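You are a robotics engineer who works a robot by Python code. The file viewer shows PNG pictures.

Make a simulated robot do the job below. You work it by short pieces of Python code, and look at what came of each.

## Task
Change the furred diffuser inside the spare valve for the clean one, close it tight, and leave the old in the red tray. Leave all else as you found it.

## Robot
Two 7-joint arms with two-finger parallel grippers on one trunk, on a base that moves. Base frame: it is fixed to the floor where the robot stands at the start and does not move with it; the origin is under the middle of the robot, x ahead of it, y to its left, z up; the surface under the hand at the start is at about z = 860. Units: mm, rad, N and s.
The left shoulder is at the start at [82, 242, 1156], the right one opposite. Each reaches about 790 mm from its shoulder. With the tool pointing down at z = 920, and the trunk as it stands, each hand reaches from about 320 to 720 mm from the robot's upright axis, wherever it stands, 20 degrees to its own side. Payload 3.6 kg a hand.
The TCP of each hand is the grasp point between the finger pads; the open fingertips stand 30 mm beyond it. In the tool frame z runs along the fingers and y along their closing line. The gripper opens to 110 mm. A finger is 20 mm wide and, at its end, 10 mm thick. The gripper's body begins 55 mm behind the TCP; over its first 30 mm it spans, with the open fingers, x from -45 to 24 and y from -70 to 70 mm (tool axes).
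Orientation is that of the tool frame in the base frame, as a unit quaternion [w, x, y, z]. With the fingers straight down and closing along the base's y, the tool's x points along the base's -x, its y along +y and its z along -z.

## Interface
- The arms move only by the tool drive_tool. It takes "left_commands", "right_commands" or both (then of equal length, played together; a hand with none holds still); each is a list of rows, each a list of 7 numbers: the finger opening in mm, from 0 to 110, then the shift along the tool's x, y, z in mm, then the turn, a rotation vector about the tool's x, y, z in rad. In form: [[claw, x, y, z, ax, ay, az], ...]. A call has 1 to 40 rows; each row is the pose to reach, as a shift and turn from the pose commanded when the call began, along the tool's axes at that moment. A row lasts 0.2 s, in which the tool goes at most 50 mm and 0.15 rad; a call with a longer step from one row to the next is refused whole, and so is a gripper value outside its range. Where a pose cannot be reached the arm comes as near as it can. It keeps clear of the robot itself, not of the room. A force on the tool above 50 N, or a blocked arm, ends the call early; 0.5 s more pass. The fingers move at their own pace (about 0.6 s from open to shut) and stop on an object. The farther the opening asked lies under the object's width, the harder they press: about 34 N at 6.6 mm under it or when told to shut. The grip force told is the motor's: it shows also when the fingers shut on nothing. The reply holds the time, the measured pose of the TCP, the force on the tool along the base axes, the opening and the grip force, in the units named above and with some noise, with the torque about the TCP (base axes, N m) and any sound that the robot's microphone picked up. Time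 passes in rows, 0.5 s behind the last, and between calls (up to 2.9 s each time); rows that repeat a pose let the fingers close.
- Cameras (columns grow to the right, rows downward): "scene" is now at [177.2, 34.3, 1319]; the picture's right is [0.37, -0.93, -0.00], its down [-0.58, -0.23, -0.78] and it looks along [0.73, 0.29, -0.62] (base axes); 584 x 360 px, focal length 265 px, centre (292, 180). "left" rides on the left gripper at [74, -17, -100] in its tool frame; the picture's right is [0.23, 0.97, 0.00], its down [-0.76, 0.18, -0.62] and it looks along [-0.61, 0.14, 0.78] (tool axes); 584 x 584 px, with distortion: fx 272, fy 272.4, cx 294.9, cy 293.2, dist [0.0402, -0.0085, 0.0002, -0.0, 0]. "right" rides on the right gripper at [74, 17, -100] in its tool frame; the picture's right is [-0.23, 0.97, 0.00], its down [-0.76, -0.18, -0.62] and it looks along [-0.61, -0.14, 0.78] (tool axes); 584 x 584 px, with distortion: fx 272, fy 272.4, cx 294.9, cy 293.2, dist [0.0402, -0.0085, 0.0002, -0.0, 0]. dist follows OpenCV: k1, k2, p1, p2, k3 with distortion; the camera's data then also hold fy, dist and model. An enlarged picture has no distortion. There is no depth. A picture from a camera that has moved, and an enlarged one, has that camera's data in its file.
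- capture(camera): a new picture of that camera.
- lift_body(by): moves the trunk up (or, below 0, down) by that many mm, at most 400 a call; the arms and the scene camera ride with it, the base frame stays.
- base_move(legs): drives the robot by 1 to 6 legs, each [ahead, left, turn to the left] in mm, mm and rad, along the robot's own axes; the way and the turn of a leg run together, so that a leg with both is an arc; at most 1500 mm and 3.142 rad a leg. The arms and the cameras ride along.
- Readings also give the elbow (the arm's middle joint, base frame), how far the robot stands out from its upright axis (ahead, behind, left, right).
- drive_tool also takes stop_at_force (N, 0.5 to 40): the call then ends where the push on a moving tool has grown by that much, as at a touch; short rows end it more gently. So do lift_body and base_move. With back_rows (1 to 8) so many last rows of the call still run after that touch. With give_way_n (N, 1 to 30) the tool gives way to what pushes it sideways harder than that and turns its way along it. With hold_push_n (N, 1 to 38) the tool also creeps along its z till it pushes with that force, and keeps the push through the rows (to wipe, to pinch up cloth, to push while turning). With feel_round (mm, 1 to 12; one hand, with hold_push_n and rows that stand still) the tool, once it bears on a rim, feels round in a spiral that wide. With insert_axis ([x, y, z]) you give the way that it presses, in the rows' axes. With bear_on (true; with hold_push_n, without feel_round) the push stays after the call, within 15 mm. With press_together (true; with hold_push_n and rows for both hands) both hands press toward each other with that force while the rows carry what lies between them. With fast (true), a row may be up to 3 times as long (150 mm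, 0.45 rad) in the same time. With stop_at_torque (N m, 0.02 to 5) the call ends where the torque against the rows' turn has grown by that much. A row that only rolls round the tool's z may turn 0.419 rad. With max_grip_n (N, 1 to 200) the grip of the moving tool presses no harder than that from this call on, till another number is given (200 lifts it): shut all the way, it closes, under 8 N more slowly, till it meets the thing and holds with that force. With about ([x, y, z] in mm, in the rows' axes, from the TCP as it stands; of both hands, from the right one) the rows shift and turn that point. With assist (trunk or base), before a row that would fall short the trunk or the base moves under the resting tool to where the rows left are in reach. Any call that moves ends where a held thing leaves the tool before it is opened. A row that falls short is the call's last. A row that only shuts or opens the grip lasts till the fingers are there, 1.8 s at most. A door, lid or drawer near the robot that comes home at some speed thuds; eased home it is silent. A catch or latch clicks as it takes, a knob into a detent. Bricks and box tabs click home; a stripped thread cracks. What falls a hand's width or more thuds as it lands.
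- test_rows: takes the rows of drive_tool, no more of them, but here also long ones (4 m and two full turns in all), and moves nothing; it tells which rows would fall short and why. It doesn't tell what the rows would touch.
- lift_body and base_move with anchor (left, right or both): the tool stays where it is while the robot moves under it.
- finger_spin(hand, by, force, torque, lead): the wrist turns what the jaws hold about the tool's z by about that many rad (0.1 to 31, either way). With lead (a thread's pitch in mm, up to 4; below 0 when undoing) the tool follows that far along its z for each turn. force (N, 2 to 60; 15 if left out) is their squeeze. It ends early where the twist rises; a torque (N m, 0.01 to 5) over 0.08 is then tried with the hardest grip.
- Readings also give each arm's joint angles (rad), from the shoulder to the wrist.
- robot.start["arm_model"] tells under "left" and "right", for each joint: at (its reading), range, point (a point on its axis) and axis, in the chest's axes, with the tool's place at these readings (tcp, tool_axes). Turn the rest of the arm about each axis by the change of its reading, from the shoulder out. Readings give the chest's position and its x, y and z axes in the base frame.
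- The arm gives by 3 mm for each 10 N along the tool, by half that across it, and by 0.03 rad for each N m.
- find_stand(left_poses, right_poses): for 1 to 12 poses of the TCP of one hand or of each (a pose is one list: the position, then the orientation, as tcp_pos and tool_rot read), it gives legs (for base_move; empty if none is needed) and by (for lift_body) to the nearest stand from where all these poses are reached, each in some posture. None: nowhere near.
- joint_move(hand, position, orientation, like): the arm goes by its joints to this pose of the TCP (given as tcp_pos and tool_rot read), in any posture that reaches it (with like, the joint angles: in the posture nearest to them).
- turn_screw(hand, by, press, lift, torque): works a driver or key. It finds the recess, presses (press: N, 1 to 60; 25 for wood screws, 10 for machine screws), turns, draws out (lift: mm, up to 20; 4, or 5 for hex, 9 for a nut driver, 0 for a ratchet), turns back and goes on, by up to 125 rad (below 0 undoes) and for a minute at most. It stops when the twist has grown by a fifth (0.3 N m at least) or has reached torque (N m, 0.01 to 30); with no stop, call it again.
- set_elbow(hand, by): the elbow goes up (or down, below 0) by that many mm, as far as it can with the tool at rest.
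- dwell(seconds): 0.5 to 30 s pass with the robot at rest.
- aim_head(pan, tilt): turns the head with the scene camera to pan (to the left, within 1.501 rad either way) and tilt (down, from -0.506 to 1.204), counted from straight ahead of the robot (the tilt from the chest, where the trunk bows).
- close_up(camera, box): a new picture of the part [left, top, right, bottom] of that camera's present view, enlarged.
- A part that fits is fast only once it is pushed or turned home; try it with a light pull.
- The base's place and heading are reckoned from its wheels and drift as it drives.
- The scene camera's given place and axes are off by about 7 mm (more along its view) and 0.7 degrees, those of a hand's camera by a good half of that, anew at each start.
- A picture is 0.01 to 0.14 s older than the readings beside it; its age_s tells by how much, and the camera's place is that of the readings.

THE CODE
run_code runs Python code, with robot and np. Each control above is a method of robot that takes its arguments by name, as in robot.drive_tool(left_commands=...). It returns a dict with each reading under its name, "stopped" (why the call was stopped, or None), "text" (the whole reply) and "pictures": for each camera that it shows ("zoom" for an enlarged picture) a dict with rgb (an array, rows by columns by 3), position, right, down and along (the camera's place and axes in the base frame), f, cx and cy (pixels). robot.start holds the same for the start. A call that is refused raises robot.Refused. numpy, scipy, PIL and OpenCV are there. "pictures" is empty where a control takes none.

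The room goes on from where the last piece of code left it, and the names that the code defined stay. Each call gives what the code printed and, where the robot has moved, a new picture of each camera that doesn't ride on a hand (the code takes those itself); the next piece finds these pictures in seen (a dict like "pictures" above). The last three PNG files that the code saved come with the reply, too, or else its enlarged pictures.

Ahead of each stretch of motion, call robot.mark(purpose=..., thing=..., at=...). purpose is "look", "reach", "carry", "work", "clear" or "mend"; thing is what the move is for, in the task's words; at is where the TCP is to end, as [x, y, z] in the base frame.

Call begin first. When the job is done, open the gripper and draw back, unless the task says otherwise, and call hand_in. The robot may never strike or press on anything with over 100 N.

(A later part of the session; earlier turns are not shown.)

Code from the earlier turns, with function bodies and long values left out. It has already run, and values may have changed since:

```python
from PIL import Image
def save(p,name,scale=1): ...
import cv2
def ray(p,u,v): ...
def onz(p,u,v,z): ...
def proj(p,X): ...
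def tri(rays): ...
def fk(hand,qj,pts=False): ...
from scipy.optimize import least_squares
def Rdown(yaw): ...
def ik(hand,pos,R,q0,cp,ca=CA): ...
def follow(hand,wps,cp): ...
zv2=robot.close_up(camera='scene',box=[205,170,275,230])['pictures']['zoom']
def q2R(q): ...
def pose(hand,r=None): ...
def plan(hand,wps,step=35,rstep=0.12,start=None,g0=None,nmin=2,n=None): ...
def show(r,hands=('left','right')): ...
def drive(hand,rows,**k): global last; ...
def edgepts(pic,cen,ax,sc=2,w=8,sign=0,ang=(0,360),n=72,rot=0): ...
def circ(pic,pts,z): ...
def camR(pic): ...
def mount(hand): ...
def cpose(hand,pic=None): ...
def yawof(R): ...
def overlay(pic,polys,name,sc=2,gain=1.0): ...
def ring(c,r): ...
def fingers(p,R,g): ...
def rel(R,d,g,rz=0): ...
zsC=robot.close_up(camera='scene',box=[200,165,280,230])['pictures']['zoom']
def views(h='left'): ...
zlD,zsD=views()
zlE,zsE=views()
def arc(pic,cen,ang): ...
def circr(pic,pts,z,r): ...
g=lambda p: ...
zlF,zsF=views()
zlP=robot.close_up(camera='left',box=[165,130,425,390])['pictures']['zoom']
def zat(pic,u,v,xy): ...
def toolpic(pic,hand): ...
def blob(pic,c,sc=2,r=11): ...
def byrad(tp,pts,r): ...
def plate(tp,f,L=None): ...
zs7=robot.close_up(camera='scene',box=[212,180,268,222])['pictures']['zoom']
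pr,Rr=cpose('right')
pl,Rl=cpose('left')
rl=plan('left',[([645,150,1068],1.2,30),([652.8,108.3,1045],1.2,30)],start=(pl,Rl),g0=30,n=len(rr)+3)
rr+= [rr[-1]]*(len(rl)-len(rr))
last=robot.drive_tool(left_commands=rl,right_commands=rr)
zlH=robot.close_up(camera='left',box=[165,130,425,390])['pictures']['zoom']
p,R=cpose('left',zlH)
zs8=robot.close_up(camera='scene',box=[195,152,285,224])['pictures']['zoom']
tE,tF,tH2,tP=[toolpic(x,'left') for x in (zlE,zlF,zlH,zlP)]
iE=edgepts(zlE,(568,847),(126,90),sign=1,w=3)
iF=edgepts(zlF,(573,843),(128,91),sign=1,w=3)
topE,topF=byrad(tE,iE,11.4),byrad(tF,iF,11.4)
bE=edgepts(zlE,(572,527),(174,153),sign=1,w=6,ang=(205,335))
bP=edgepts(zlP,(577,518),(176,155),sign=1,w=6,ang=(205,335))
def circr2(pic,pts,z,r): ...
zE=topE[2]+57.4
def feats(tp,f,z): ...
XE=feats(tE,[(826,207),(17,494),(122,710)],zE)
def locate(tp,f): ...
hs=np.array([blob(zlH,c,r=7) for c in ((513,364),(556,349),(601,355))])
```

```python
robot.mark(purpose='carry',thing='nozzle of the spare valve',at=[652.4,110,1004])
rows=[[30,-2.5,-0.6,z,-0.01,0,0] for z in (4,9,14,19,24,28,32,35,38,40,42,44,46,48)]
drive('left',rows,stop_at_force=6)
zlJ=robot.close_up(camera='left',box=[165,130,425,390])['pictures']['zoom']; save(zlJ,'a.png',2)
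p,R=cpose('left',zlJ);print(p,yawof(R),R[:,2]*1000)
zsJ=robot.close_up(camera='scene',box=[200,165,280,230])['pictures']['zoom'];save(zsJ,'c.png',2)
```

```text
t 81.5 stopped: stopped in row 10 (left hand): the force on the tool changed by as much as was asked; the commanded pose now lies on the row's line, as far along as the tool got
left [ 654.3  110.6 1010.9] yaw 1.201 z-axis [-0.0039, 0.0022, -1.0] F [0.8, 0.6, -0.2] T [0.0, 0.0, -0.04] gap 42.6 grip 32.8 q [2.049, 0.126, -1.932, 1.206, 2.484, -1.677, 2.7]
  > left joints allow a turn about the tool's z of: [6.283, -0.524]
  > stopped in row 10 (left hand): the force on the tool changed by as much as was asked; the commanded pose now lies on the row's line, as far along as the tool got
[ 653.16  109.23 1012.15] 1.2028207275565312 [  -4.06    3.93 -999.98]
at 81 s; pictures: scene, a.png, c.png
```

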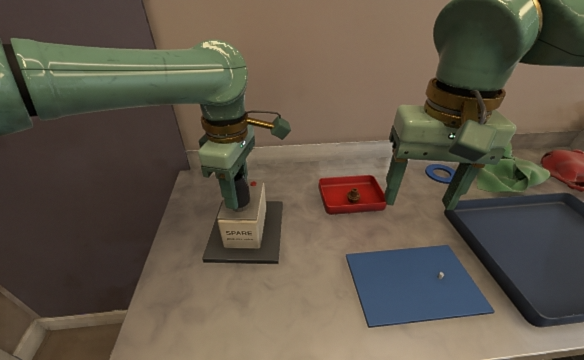

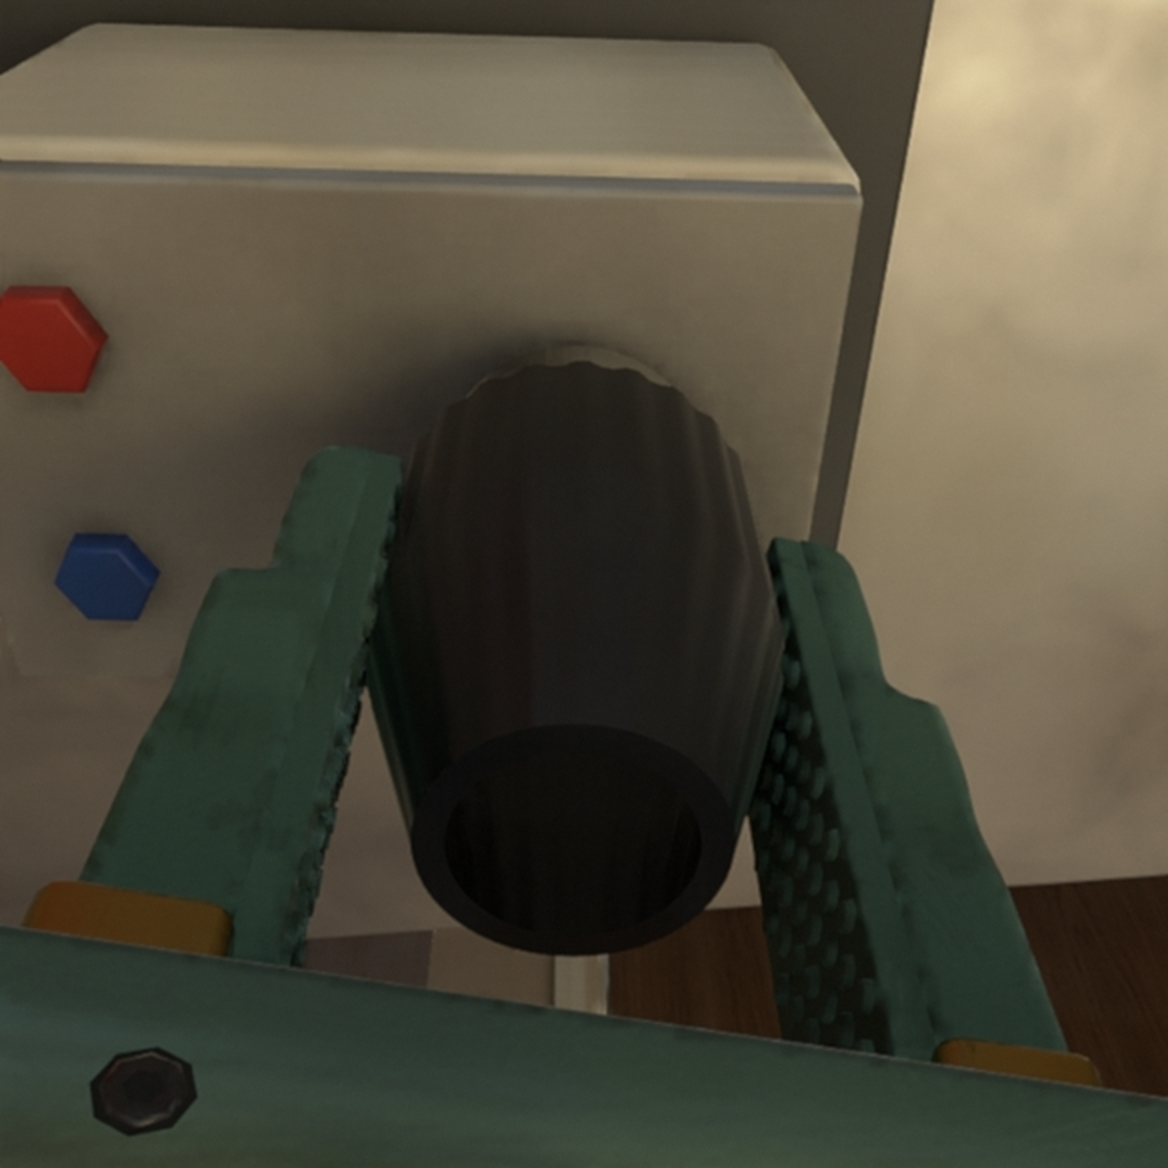

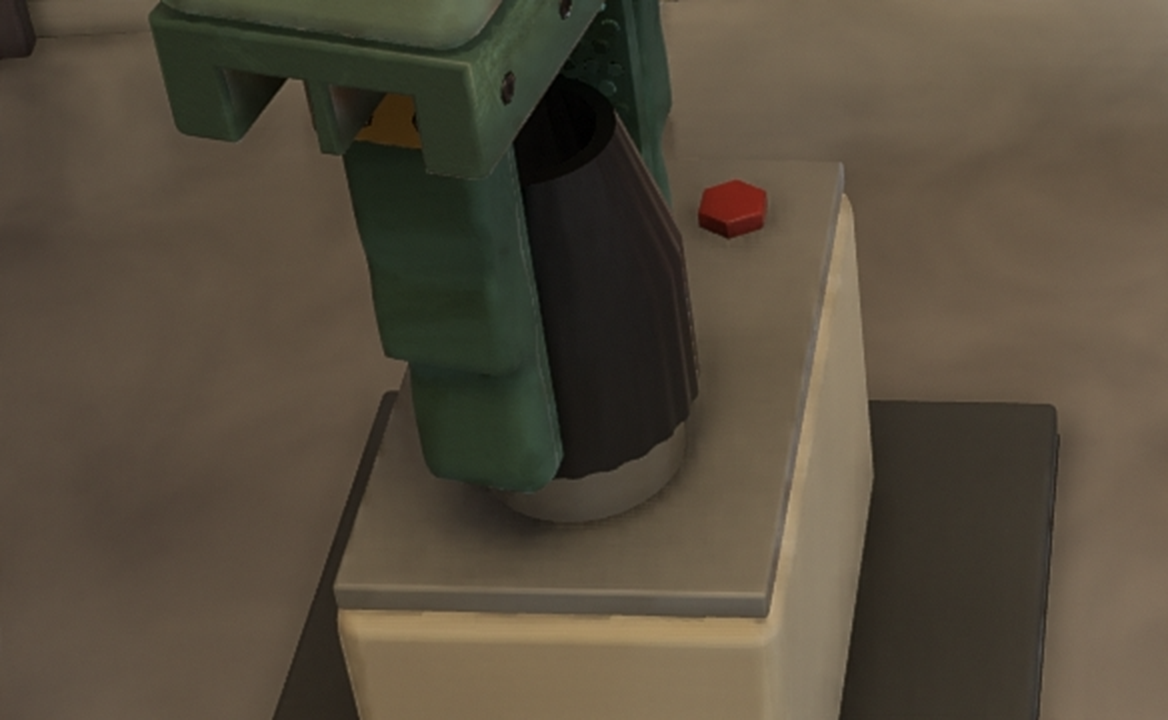

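```python
tJ=toolpic(zlJ,'left')
print('collar J',locate(tJ,[(861,197),(46,344),(106,580)]))
for nm,pic,c in (('E',zsE,(540,194)),('J',zsJ,(524,127))):
    e=edgepts(pic,c,(91,55),sc=2,sign=1,w=3,rot=-0.12,ang=(-30,85),n=30);print(nm,circr(pic,e,1018+(0.8 if nm=='E' else 14.2),14.5),onz(pic,768/2,(588 if nm=='E' else 592)/2,961))
save(zsF,'b.png',2)
```

```text
collar J (array([ 0.05, -1.19, 51.13,  0.16]), np.float64(0.21624894981084353))
E [656.   109.18] [617.91  78.89 961.  ]
J [656.84 110.66] [617.37  79.47 961.  ]
at 81 s; pictures: b.png
```

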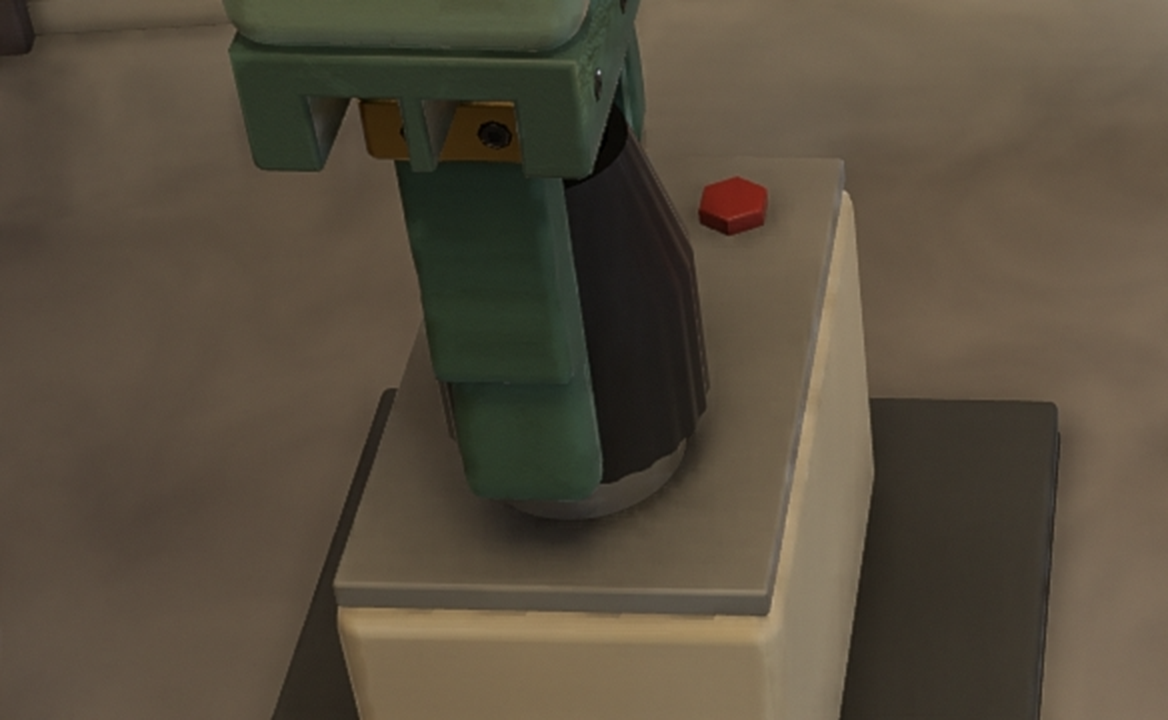

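```python
rows=[[30,1.0,0.3,z,0,0,0] for z in (0,1.5,3,5,7,9,11,13)]
drive('left',rows,stop_at_force=7)
zlK=robot.close_up(camera='left',box=[165,130,425,390])['pictures']['zoom']; save(zlK,'a.png',2)
p,R=cpose('left',zlK);print(p,yawof(R),R[:,2]*1000)
zsK=robot.close_up(camera='scene',box=[200,165,280,230])['pictures']['zoom'];save(zsK,'c.png',2)
```

```text
t 83.4 stopped: stopped in row 7 (left hand): the force on the tool changed by as much as was asked; the commanded pose now lies on the row's line, as far along as the tool got
left [ 651.5  109.1 1007. ] yaw 1.201 z-axis [-0.0023, 0.0033, -1.0] F [0.3, -1.1, -0.3] T [0.01, -0.03, 0.03] gap 42.6 grip 33.3 q [2.046, 0.124, -1.934, 1.213, 2.473, -1.669, 2.705]
  > left joints allow a turn about the tool's z of: [6.283, -0.524]
  > stopped in row 7 (left hand): the force on the tool changed by as much as was asked; the commanded pose now lies on the row's line, as far along as the tool got
[ 652.8   108.44 1007.34] 1.2028930736698333 [  -1.69    6.05 -999.98]
at 83 s; pictures: scene, a.png, c.png
```

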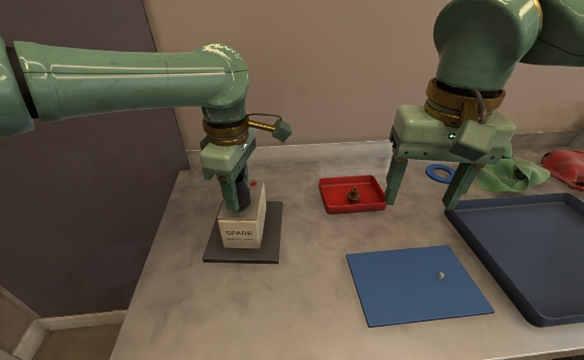

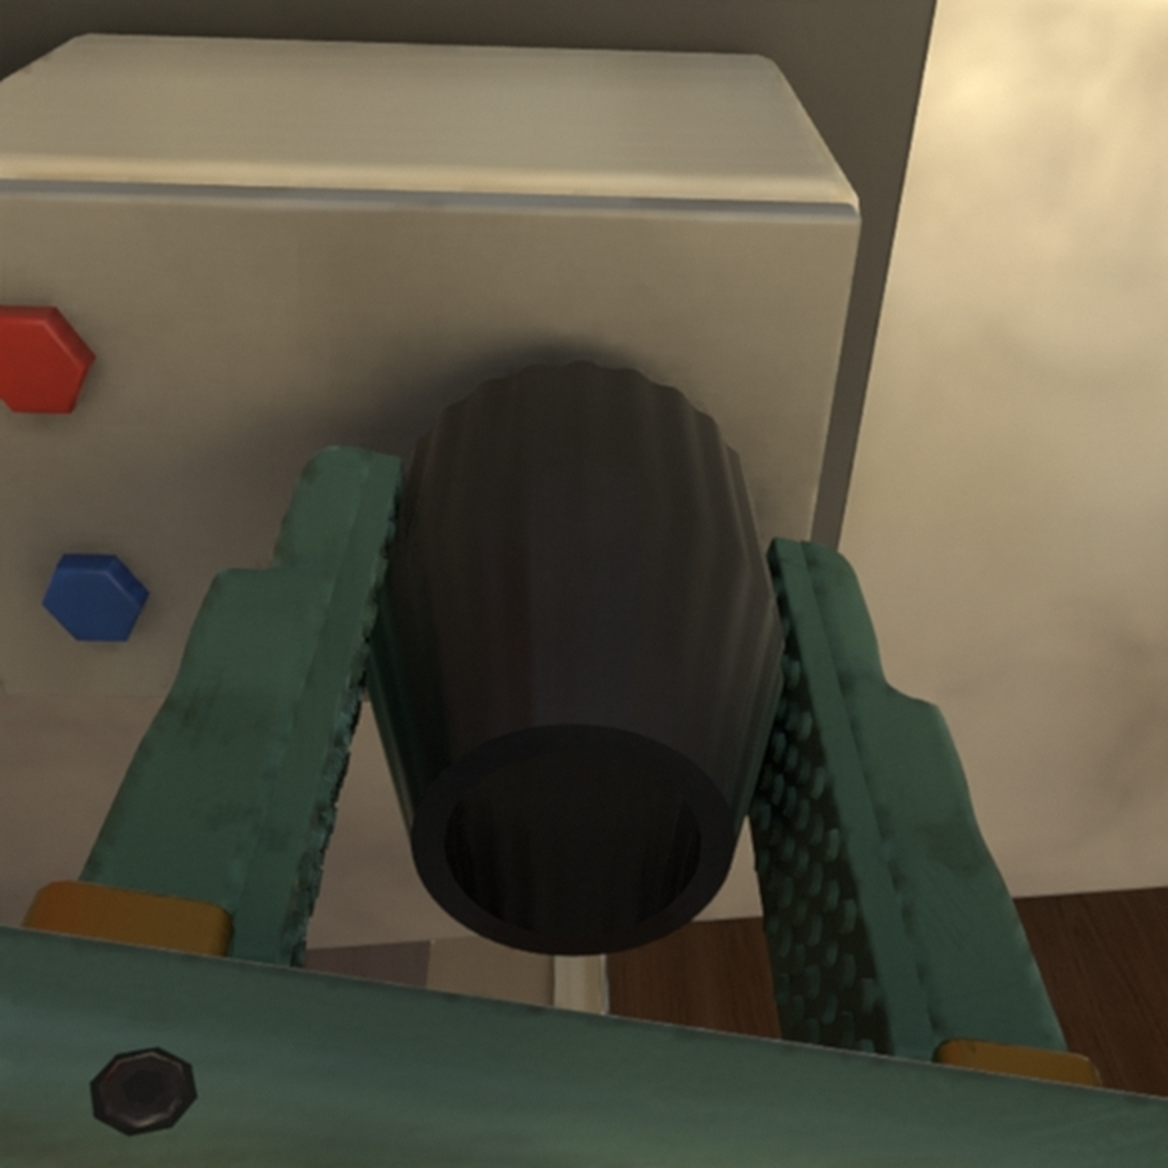

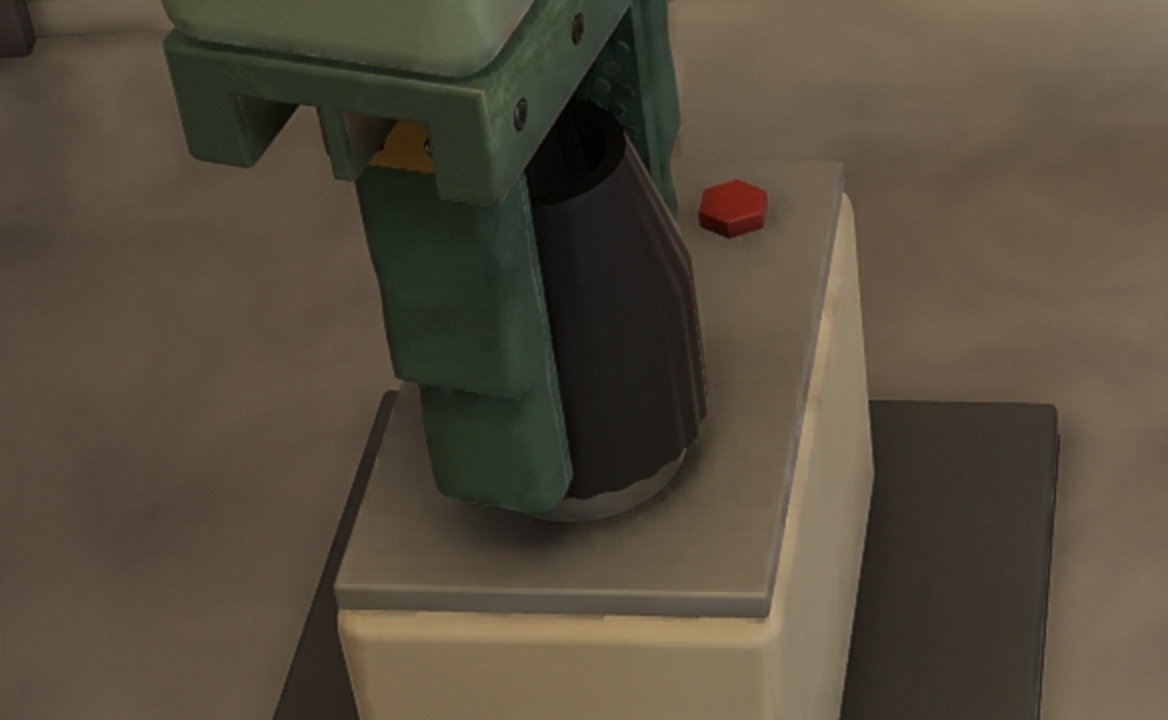

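```python
print('collar K',locate(toolpic(zlK,'left'),[(859,219),(32,364),(94,601)]))
robot.mark(purpose='work',thing='nozzle of the spare valve',at=[653,108,998])
rows=[[30,0,0,1.5,0,0,0],[30,0,0,2,0,0,0]]+[[30,0,0,2+0.2*k*3/6.283,0,0,0.2*k] for k in range(1,15)]
drive('left',rows,hold_push_n=6,stop_at_torque=0.35)
p,R=cpose('left');print(p,yawof(R),R[:,2]*1000)
zlM,zsM=views()
```

```text
collar K (array([-1.39, -1.65, 47.45,  0.17]), np.float64(0.24188159051235658))
t 87.1 stopped: None
left [ 652.8  107.7 1001.3] yaw -1.602 z-axis [0.0015, 0.0042, -1.0] F [4.1, -2.4, 4.9] T [0.0, -0.19, 0.02] gap 42.5 grip 32.9 q [1.695, 0.15, -1.367, 1.218, 2.204, -2.161, 0.204]
  > left joints allow a turn about the tool's z of: [3.491, -3.316]
[ 653.17  106.95 1000.8 ] -1.6012145403305718 [   3.26    3.42 -999.99]
at 87 s; pictures: scene, a.png, c.png
```

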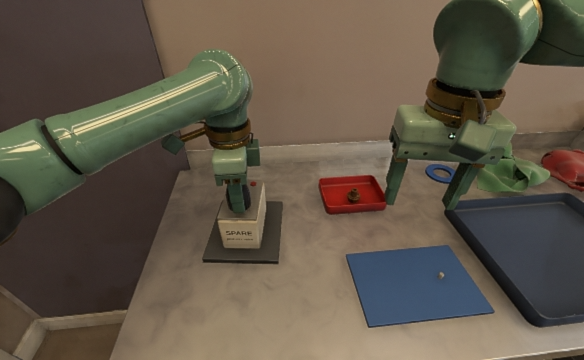

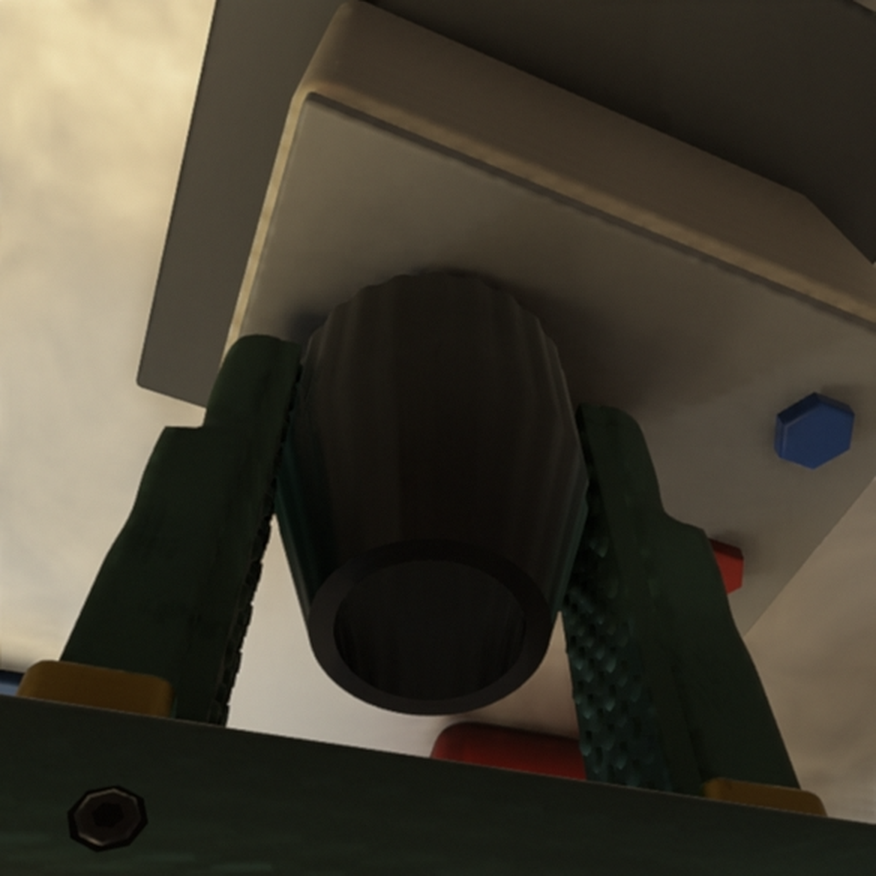

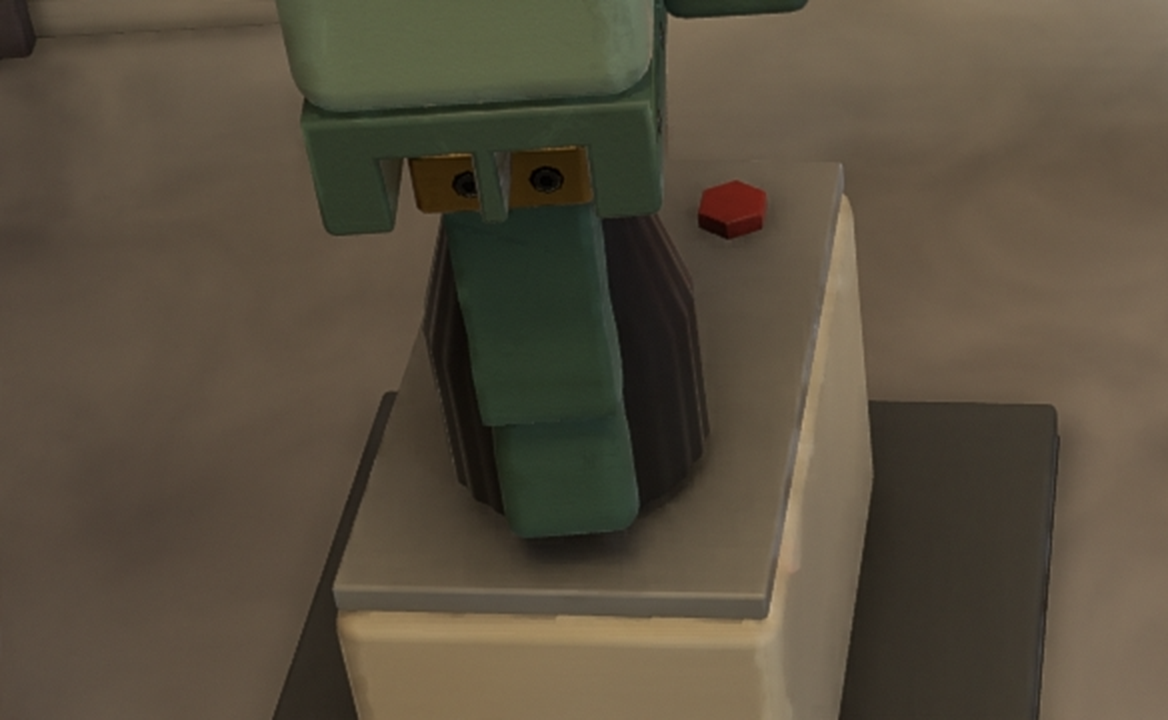

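```python
last=robot.finger_spin(hand='left',by=16,force=20,torque=0.6,lead=3);show(last,('left',))
p,R=cpose('left');print(p,yawof(R),R[:,2]*1000)
zlN,zsN2=views()
```

```text
t 121.1 stopped: the twist at the wrist rose to the torque asked for
left [653.4 107.2 997.6] yaw -1.620 z-axis [-0.0085, 0.0002, -1.0] F [-0.4, 1.1, -0.1] T [0.0, -0.03, 0.0] gap 64.6 grip 0.1 q [1.829, 0.159, -1.602, 1.204, 2.292, -1.936, 0.058]
  > left_mean force: [0.57, 0.57, -0.45]
  > right_mean force: [-0.07, -0.17, 0.09]
  > fingers rolled: 10.472
  > strokes: 7
  > stopped: the twist at the wrist rose to the torque asked for
[654.13 105.71 998.61] -1.6180657691454827 [  -8.52   -1.65 -999.96]
at 121 s; pictures: scene, a.png, c.png
```

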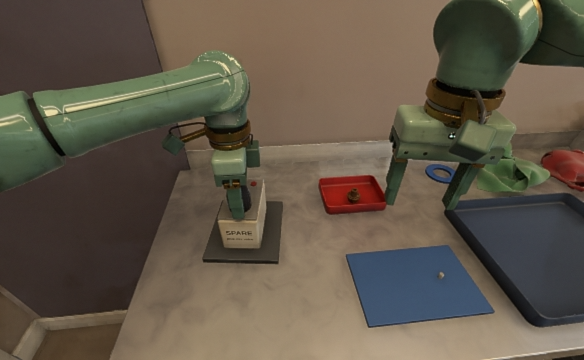

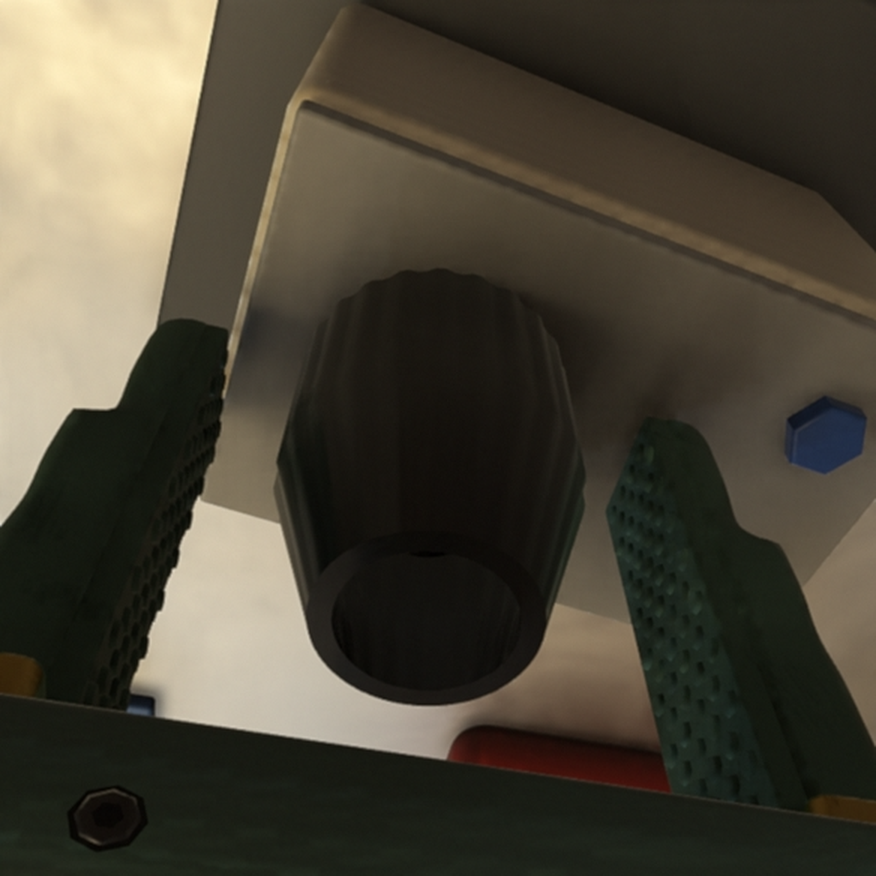

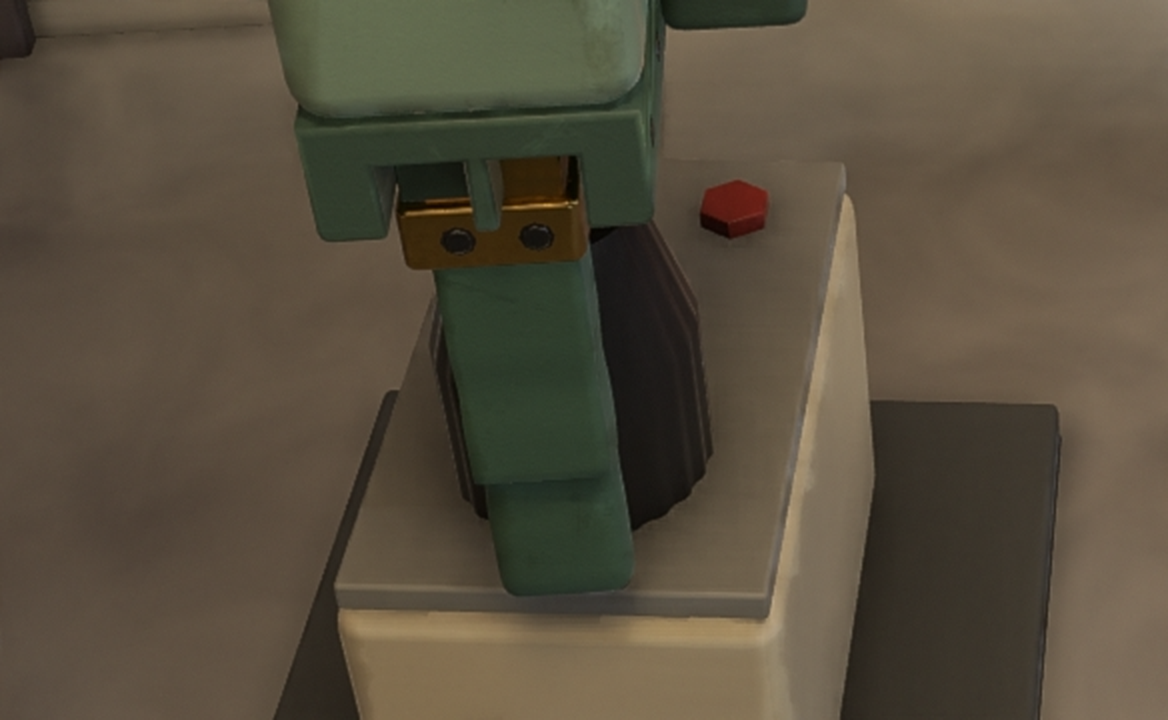

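```python
sh=cv2.phaseCorrelate(g(zsC)[260:360,320:480],g(zsN2)[260:360,320:480]);print(sh)
A=np.asarray(zsD['rgb']);B=cv2.warpAffine(np.asarray(zsN2['rgb']),np.float32([[1,0,-sh[0][0]],[0,1,-sh[0][1]]]),(584,360),flags=cv2.INTER_CUBIC)
k=zsN2['f']/zv2['f'];O=cv2.warpAffine(np.asarray(zv2['rgb']),np.float32([[k,0,zsN2['cx']-k*zv2['cx']],[0,k,zsN2['cy']-k*zv2['cy']]]),(584,360),flags=cv2.INTER_CUBIC)
s2=cv2.phaseCorrelate(O.astype(np.float32).mean(2)[255:355,320:480],B.astype(np.float32).mean(2)[255:355,320:480]);print(s2)
O=cv2.warpAffine(O,np.float32([[1,0,s2[0][0]],[0,1,s2[0][1]]]),(584,360),flags=cv2.INTER_CUBIC)
im=np.hstack([x[90:320,280:440] for x in (O,B)])
im=cv2.resize((255*(im/255.)**0.7).astype(np.uint8),None,fx=4,fy=4,interpolation=cv2.INTER_CUBIC)
for y in range(0,920,80): cv2.line(im,(0,y),(1280,y),(255,255,0),1)
Image.fromarray(im).save('b.png')
```

```text
((0.3658365112579105, 0.09976673606930575), 0.713030638217926)
((-0.7011469536672053, 0.17854702692510926), 0.8006185240745545)
at 121 s; pictures: b.png
```

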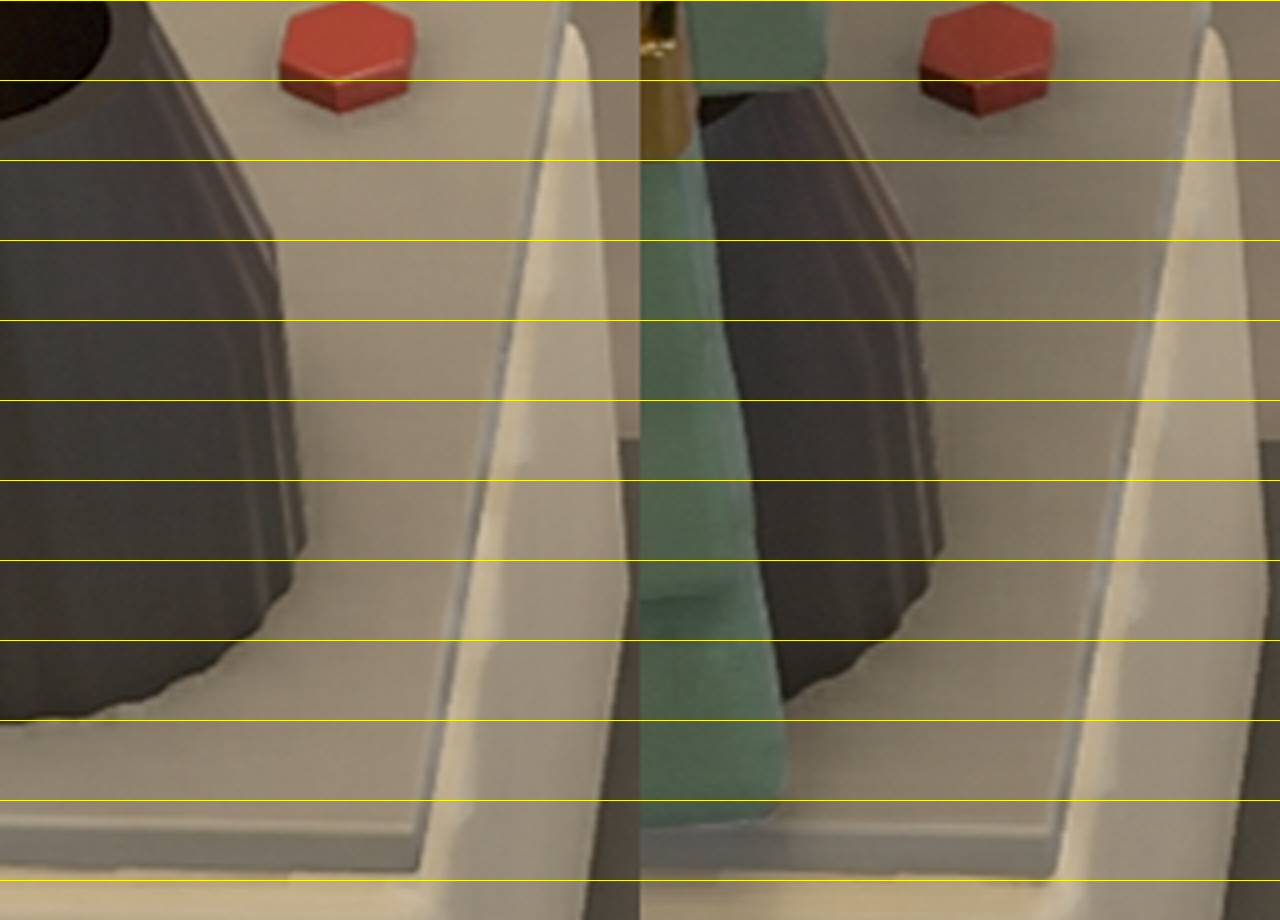

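```python
robot.mark(purpose='clear',thing='nozzle of the spare valve',at=[560,290,1110])
rows=plan('left',[(p+[0,0,65],yawof(R),72),([560,290,1110],-1.1,85)],start=(p,R),g0=65)
print(robot.test_rows(left_commands=rows)['text'])
drive('left',rows)
a=robot.close_up(camera='scene',box=[190,168,300,270])['pictures']['zoom']; save(a,'a.png',2)
a=robot.close_up(camera='scene',box=[305,165,400,222])['pictures']['zoom']; save(a,'b.png',2)
```

```text
every row is in reach
t 123.8 stopped: None
left [ 559.8  288.4 1107.3] yaw -1.098 z-axis [-0.0007, 0.0027, -1.0] F [0.8, 0.6, 0.2] T [0.01, 0.04, 0.02] gap 83.8 grip 0.1 q [2.231, 0.778, -1.742, 1.831, 2.623, -2.03, 0.62]
  > left joints allow a turn about the tool's z of: [4.189, -2.967]
at 124 s; pictures: scene, a.png, b.png
```

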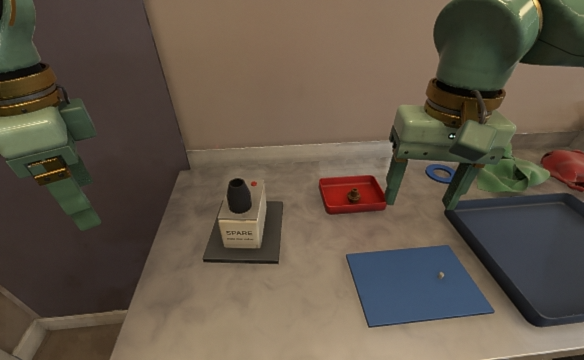

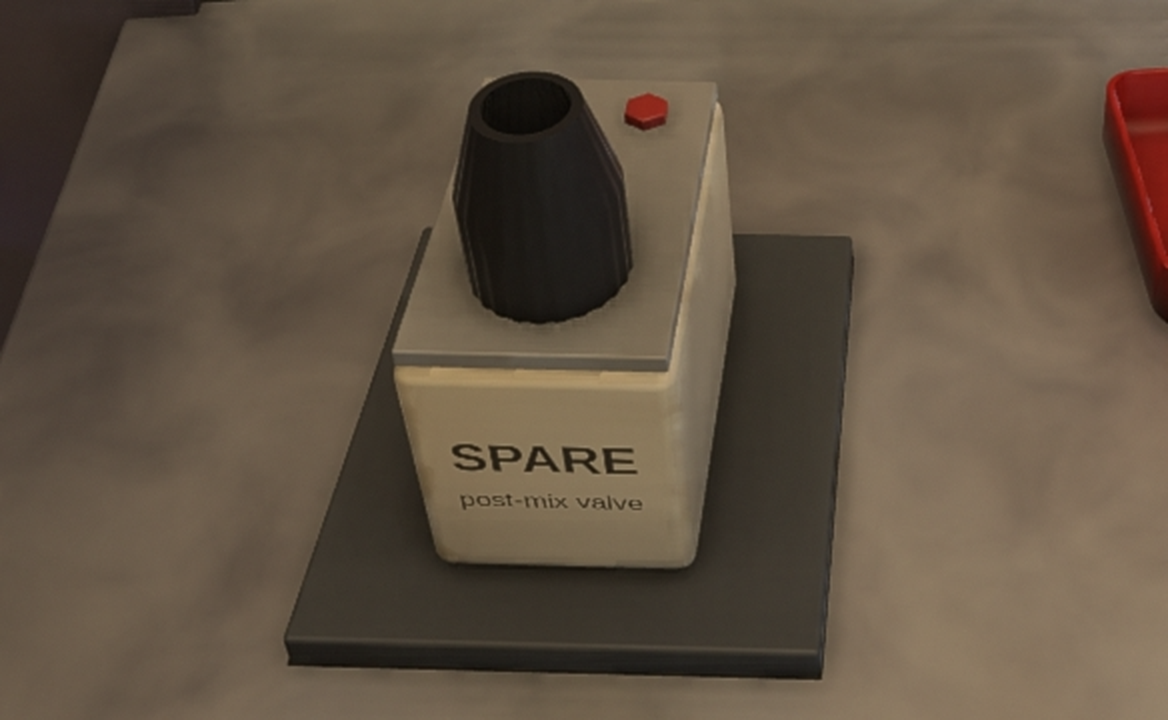

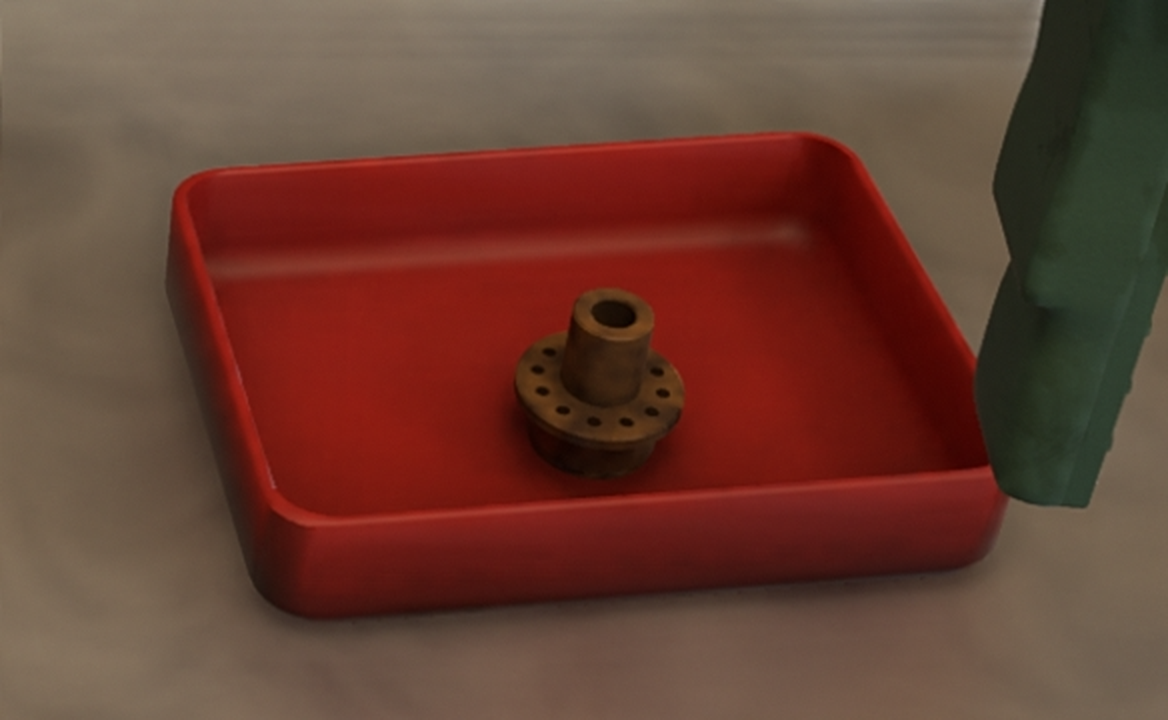

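Request:
hand_in()

```text
Handed in.
```

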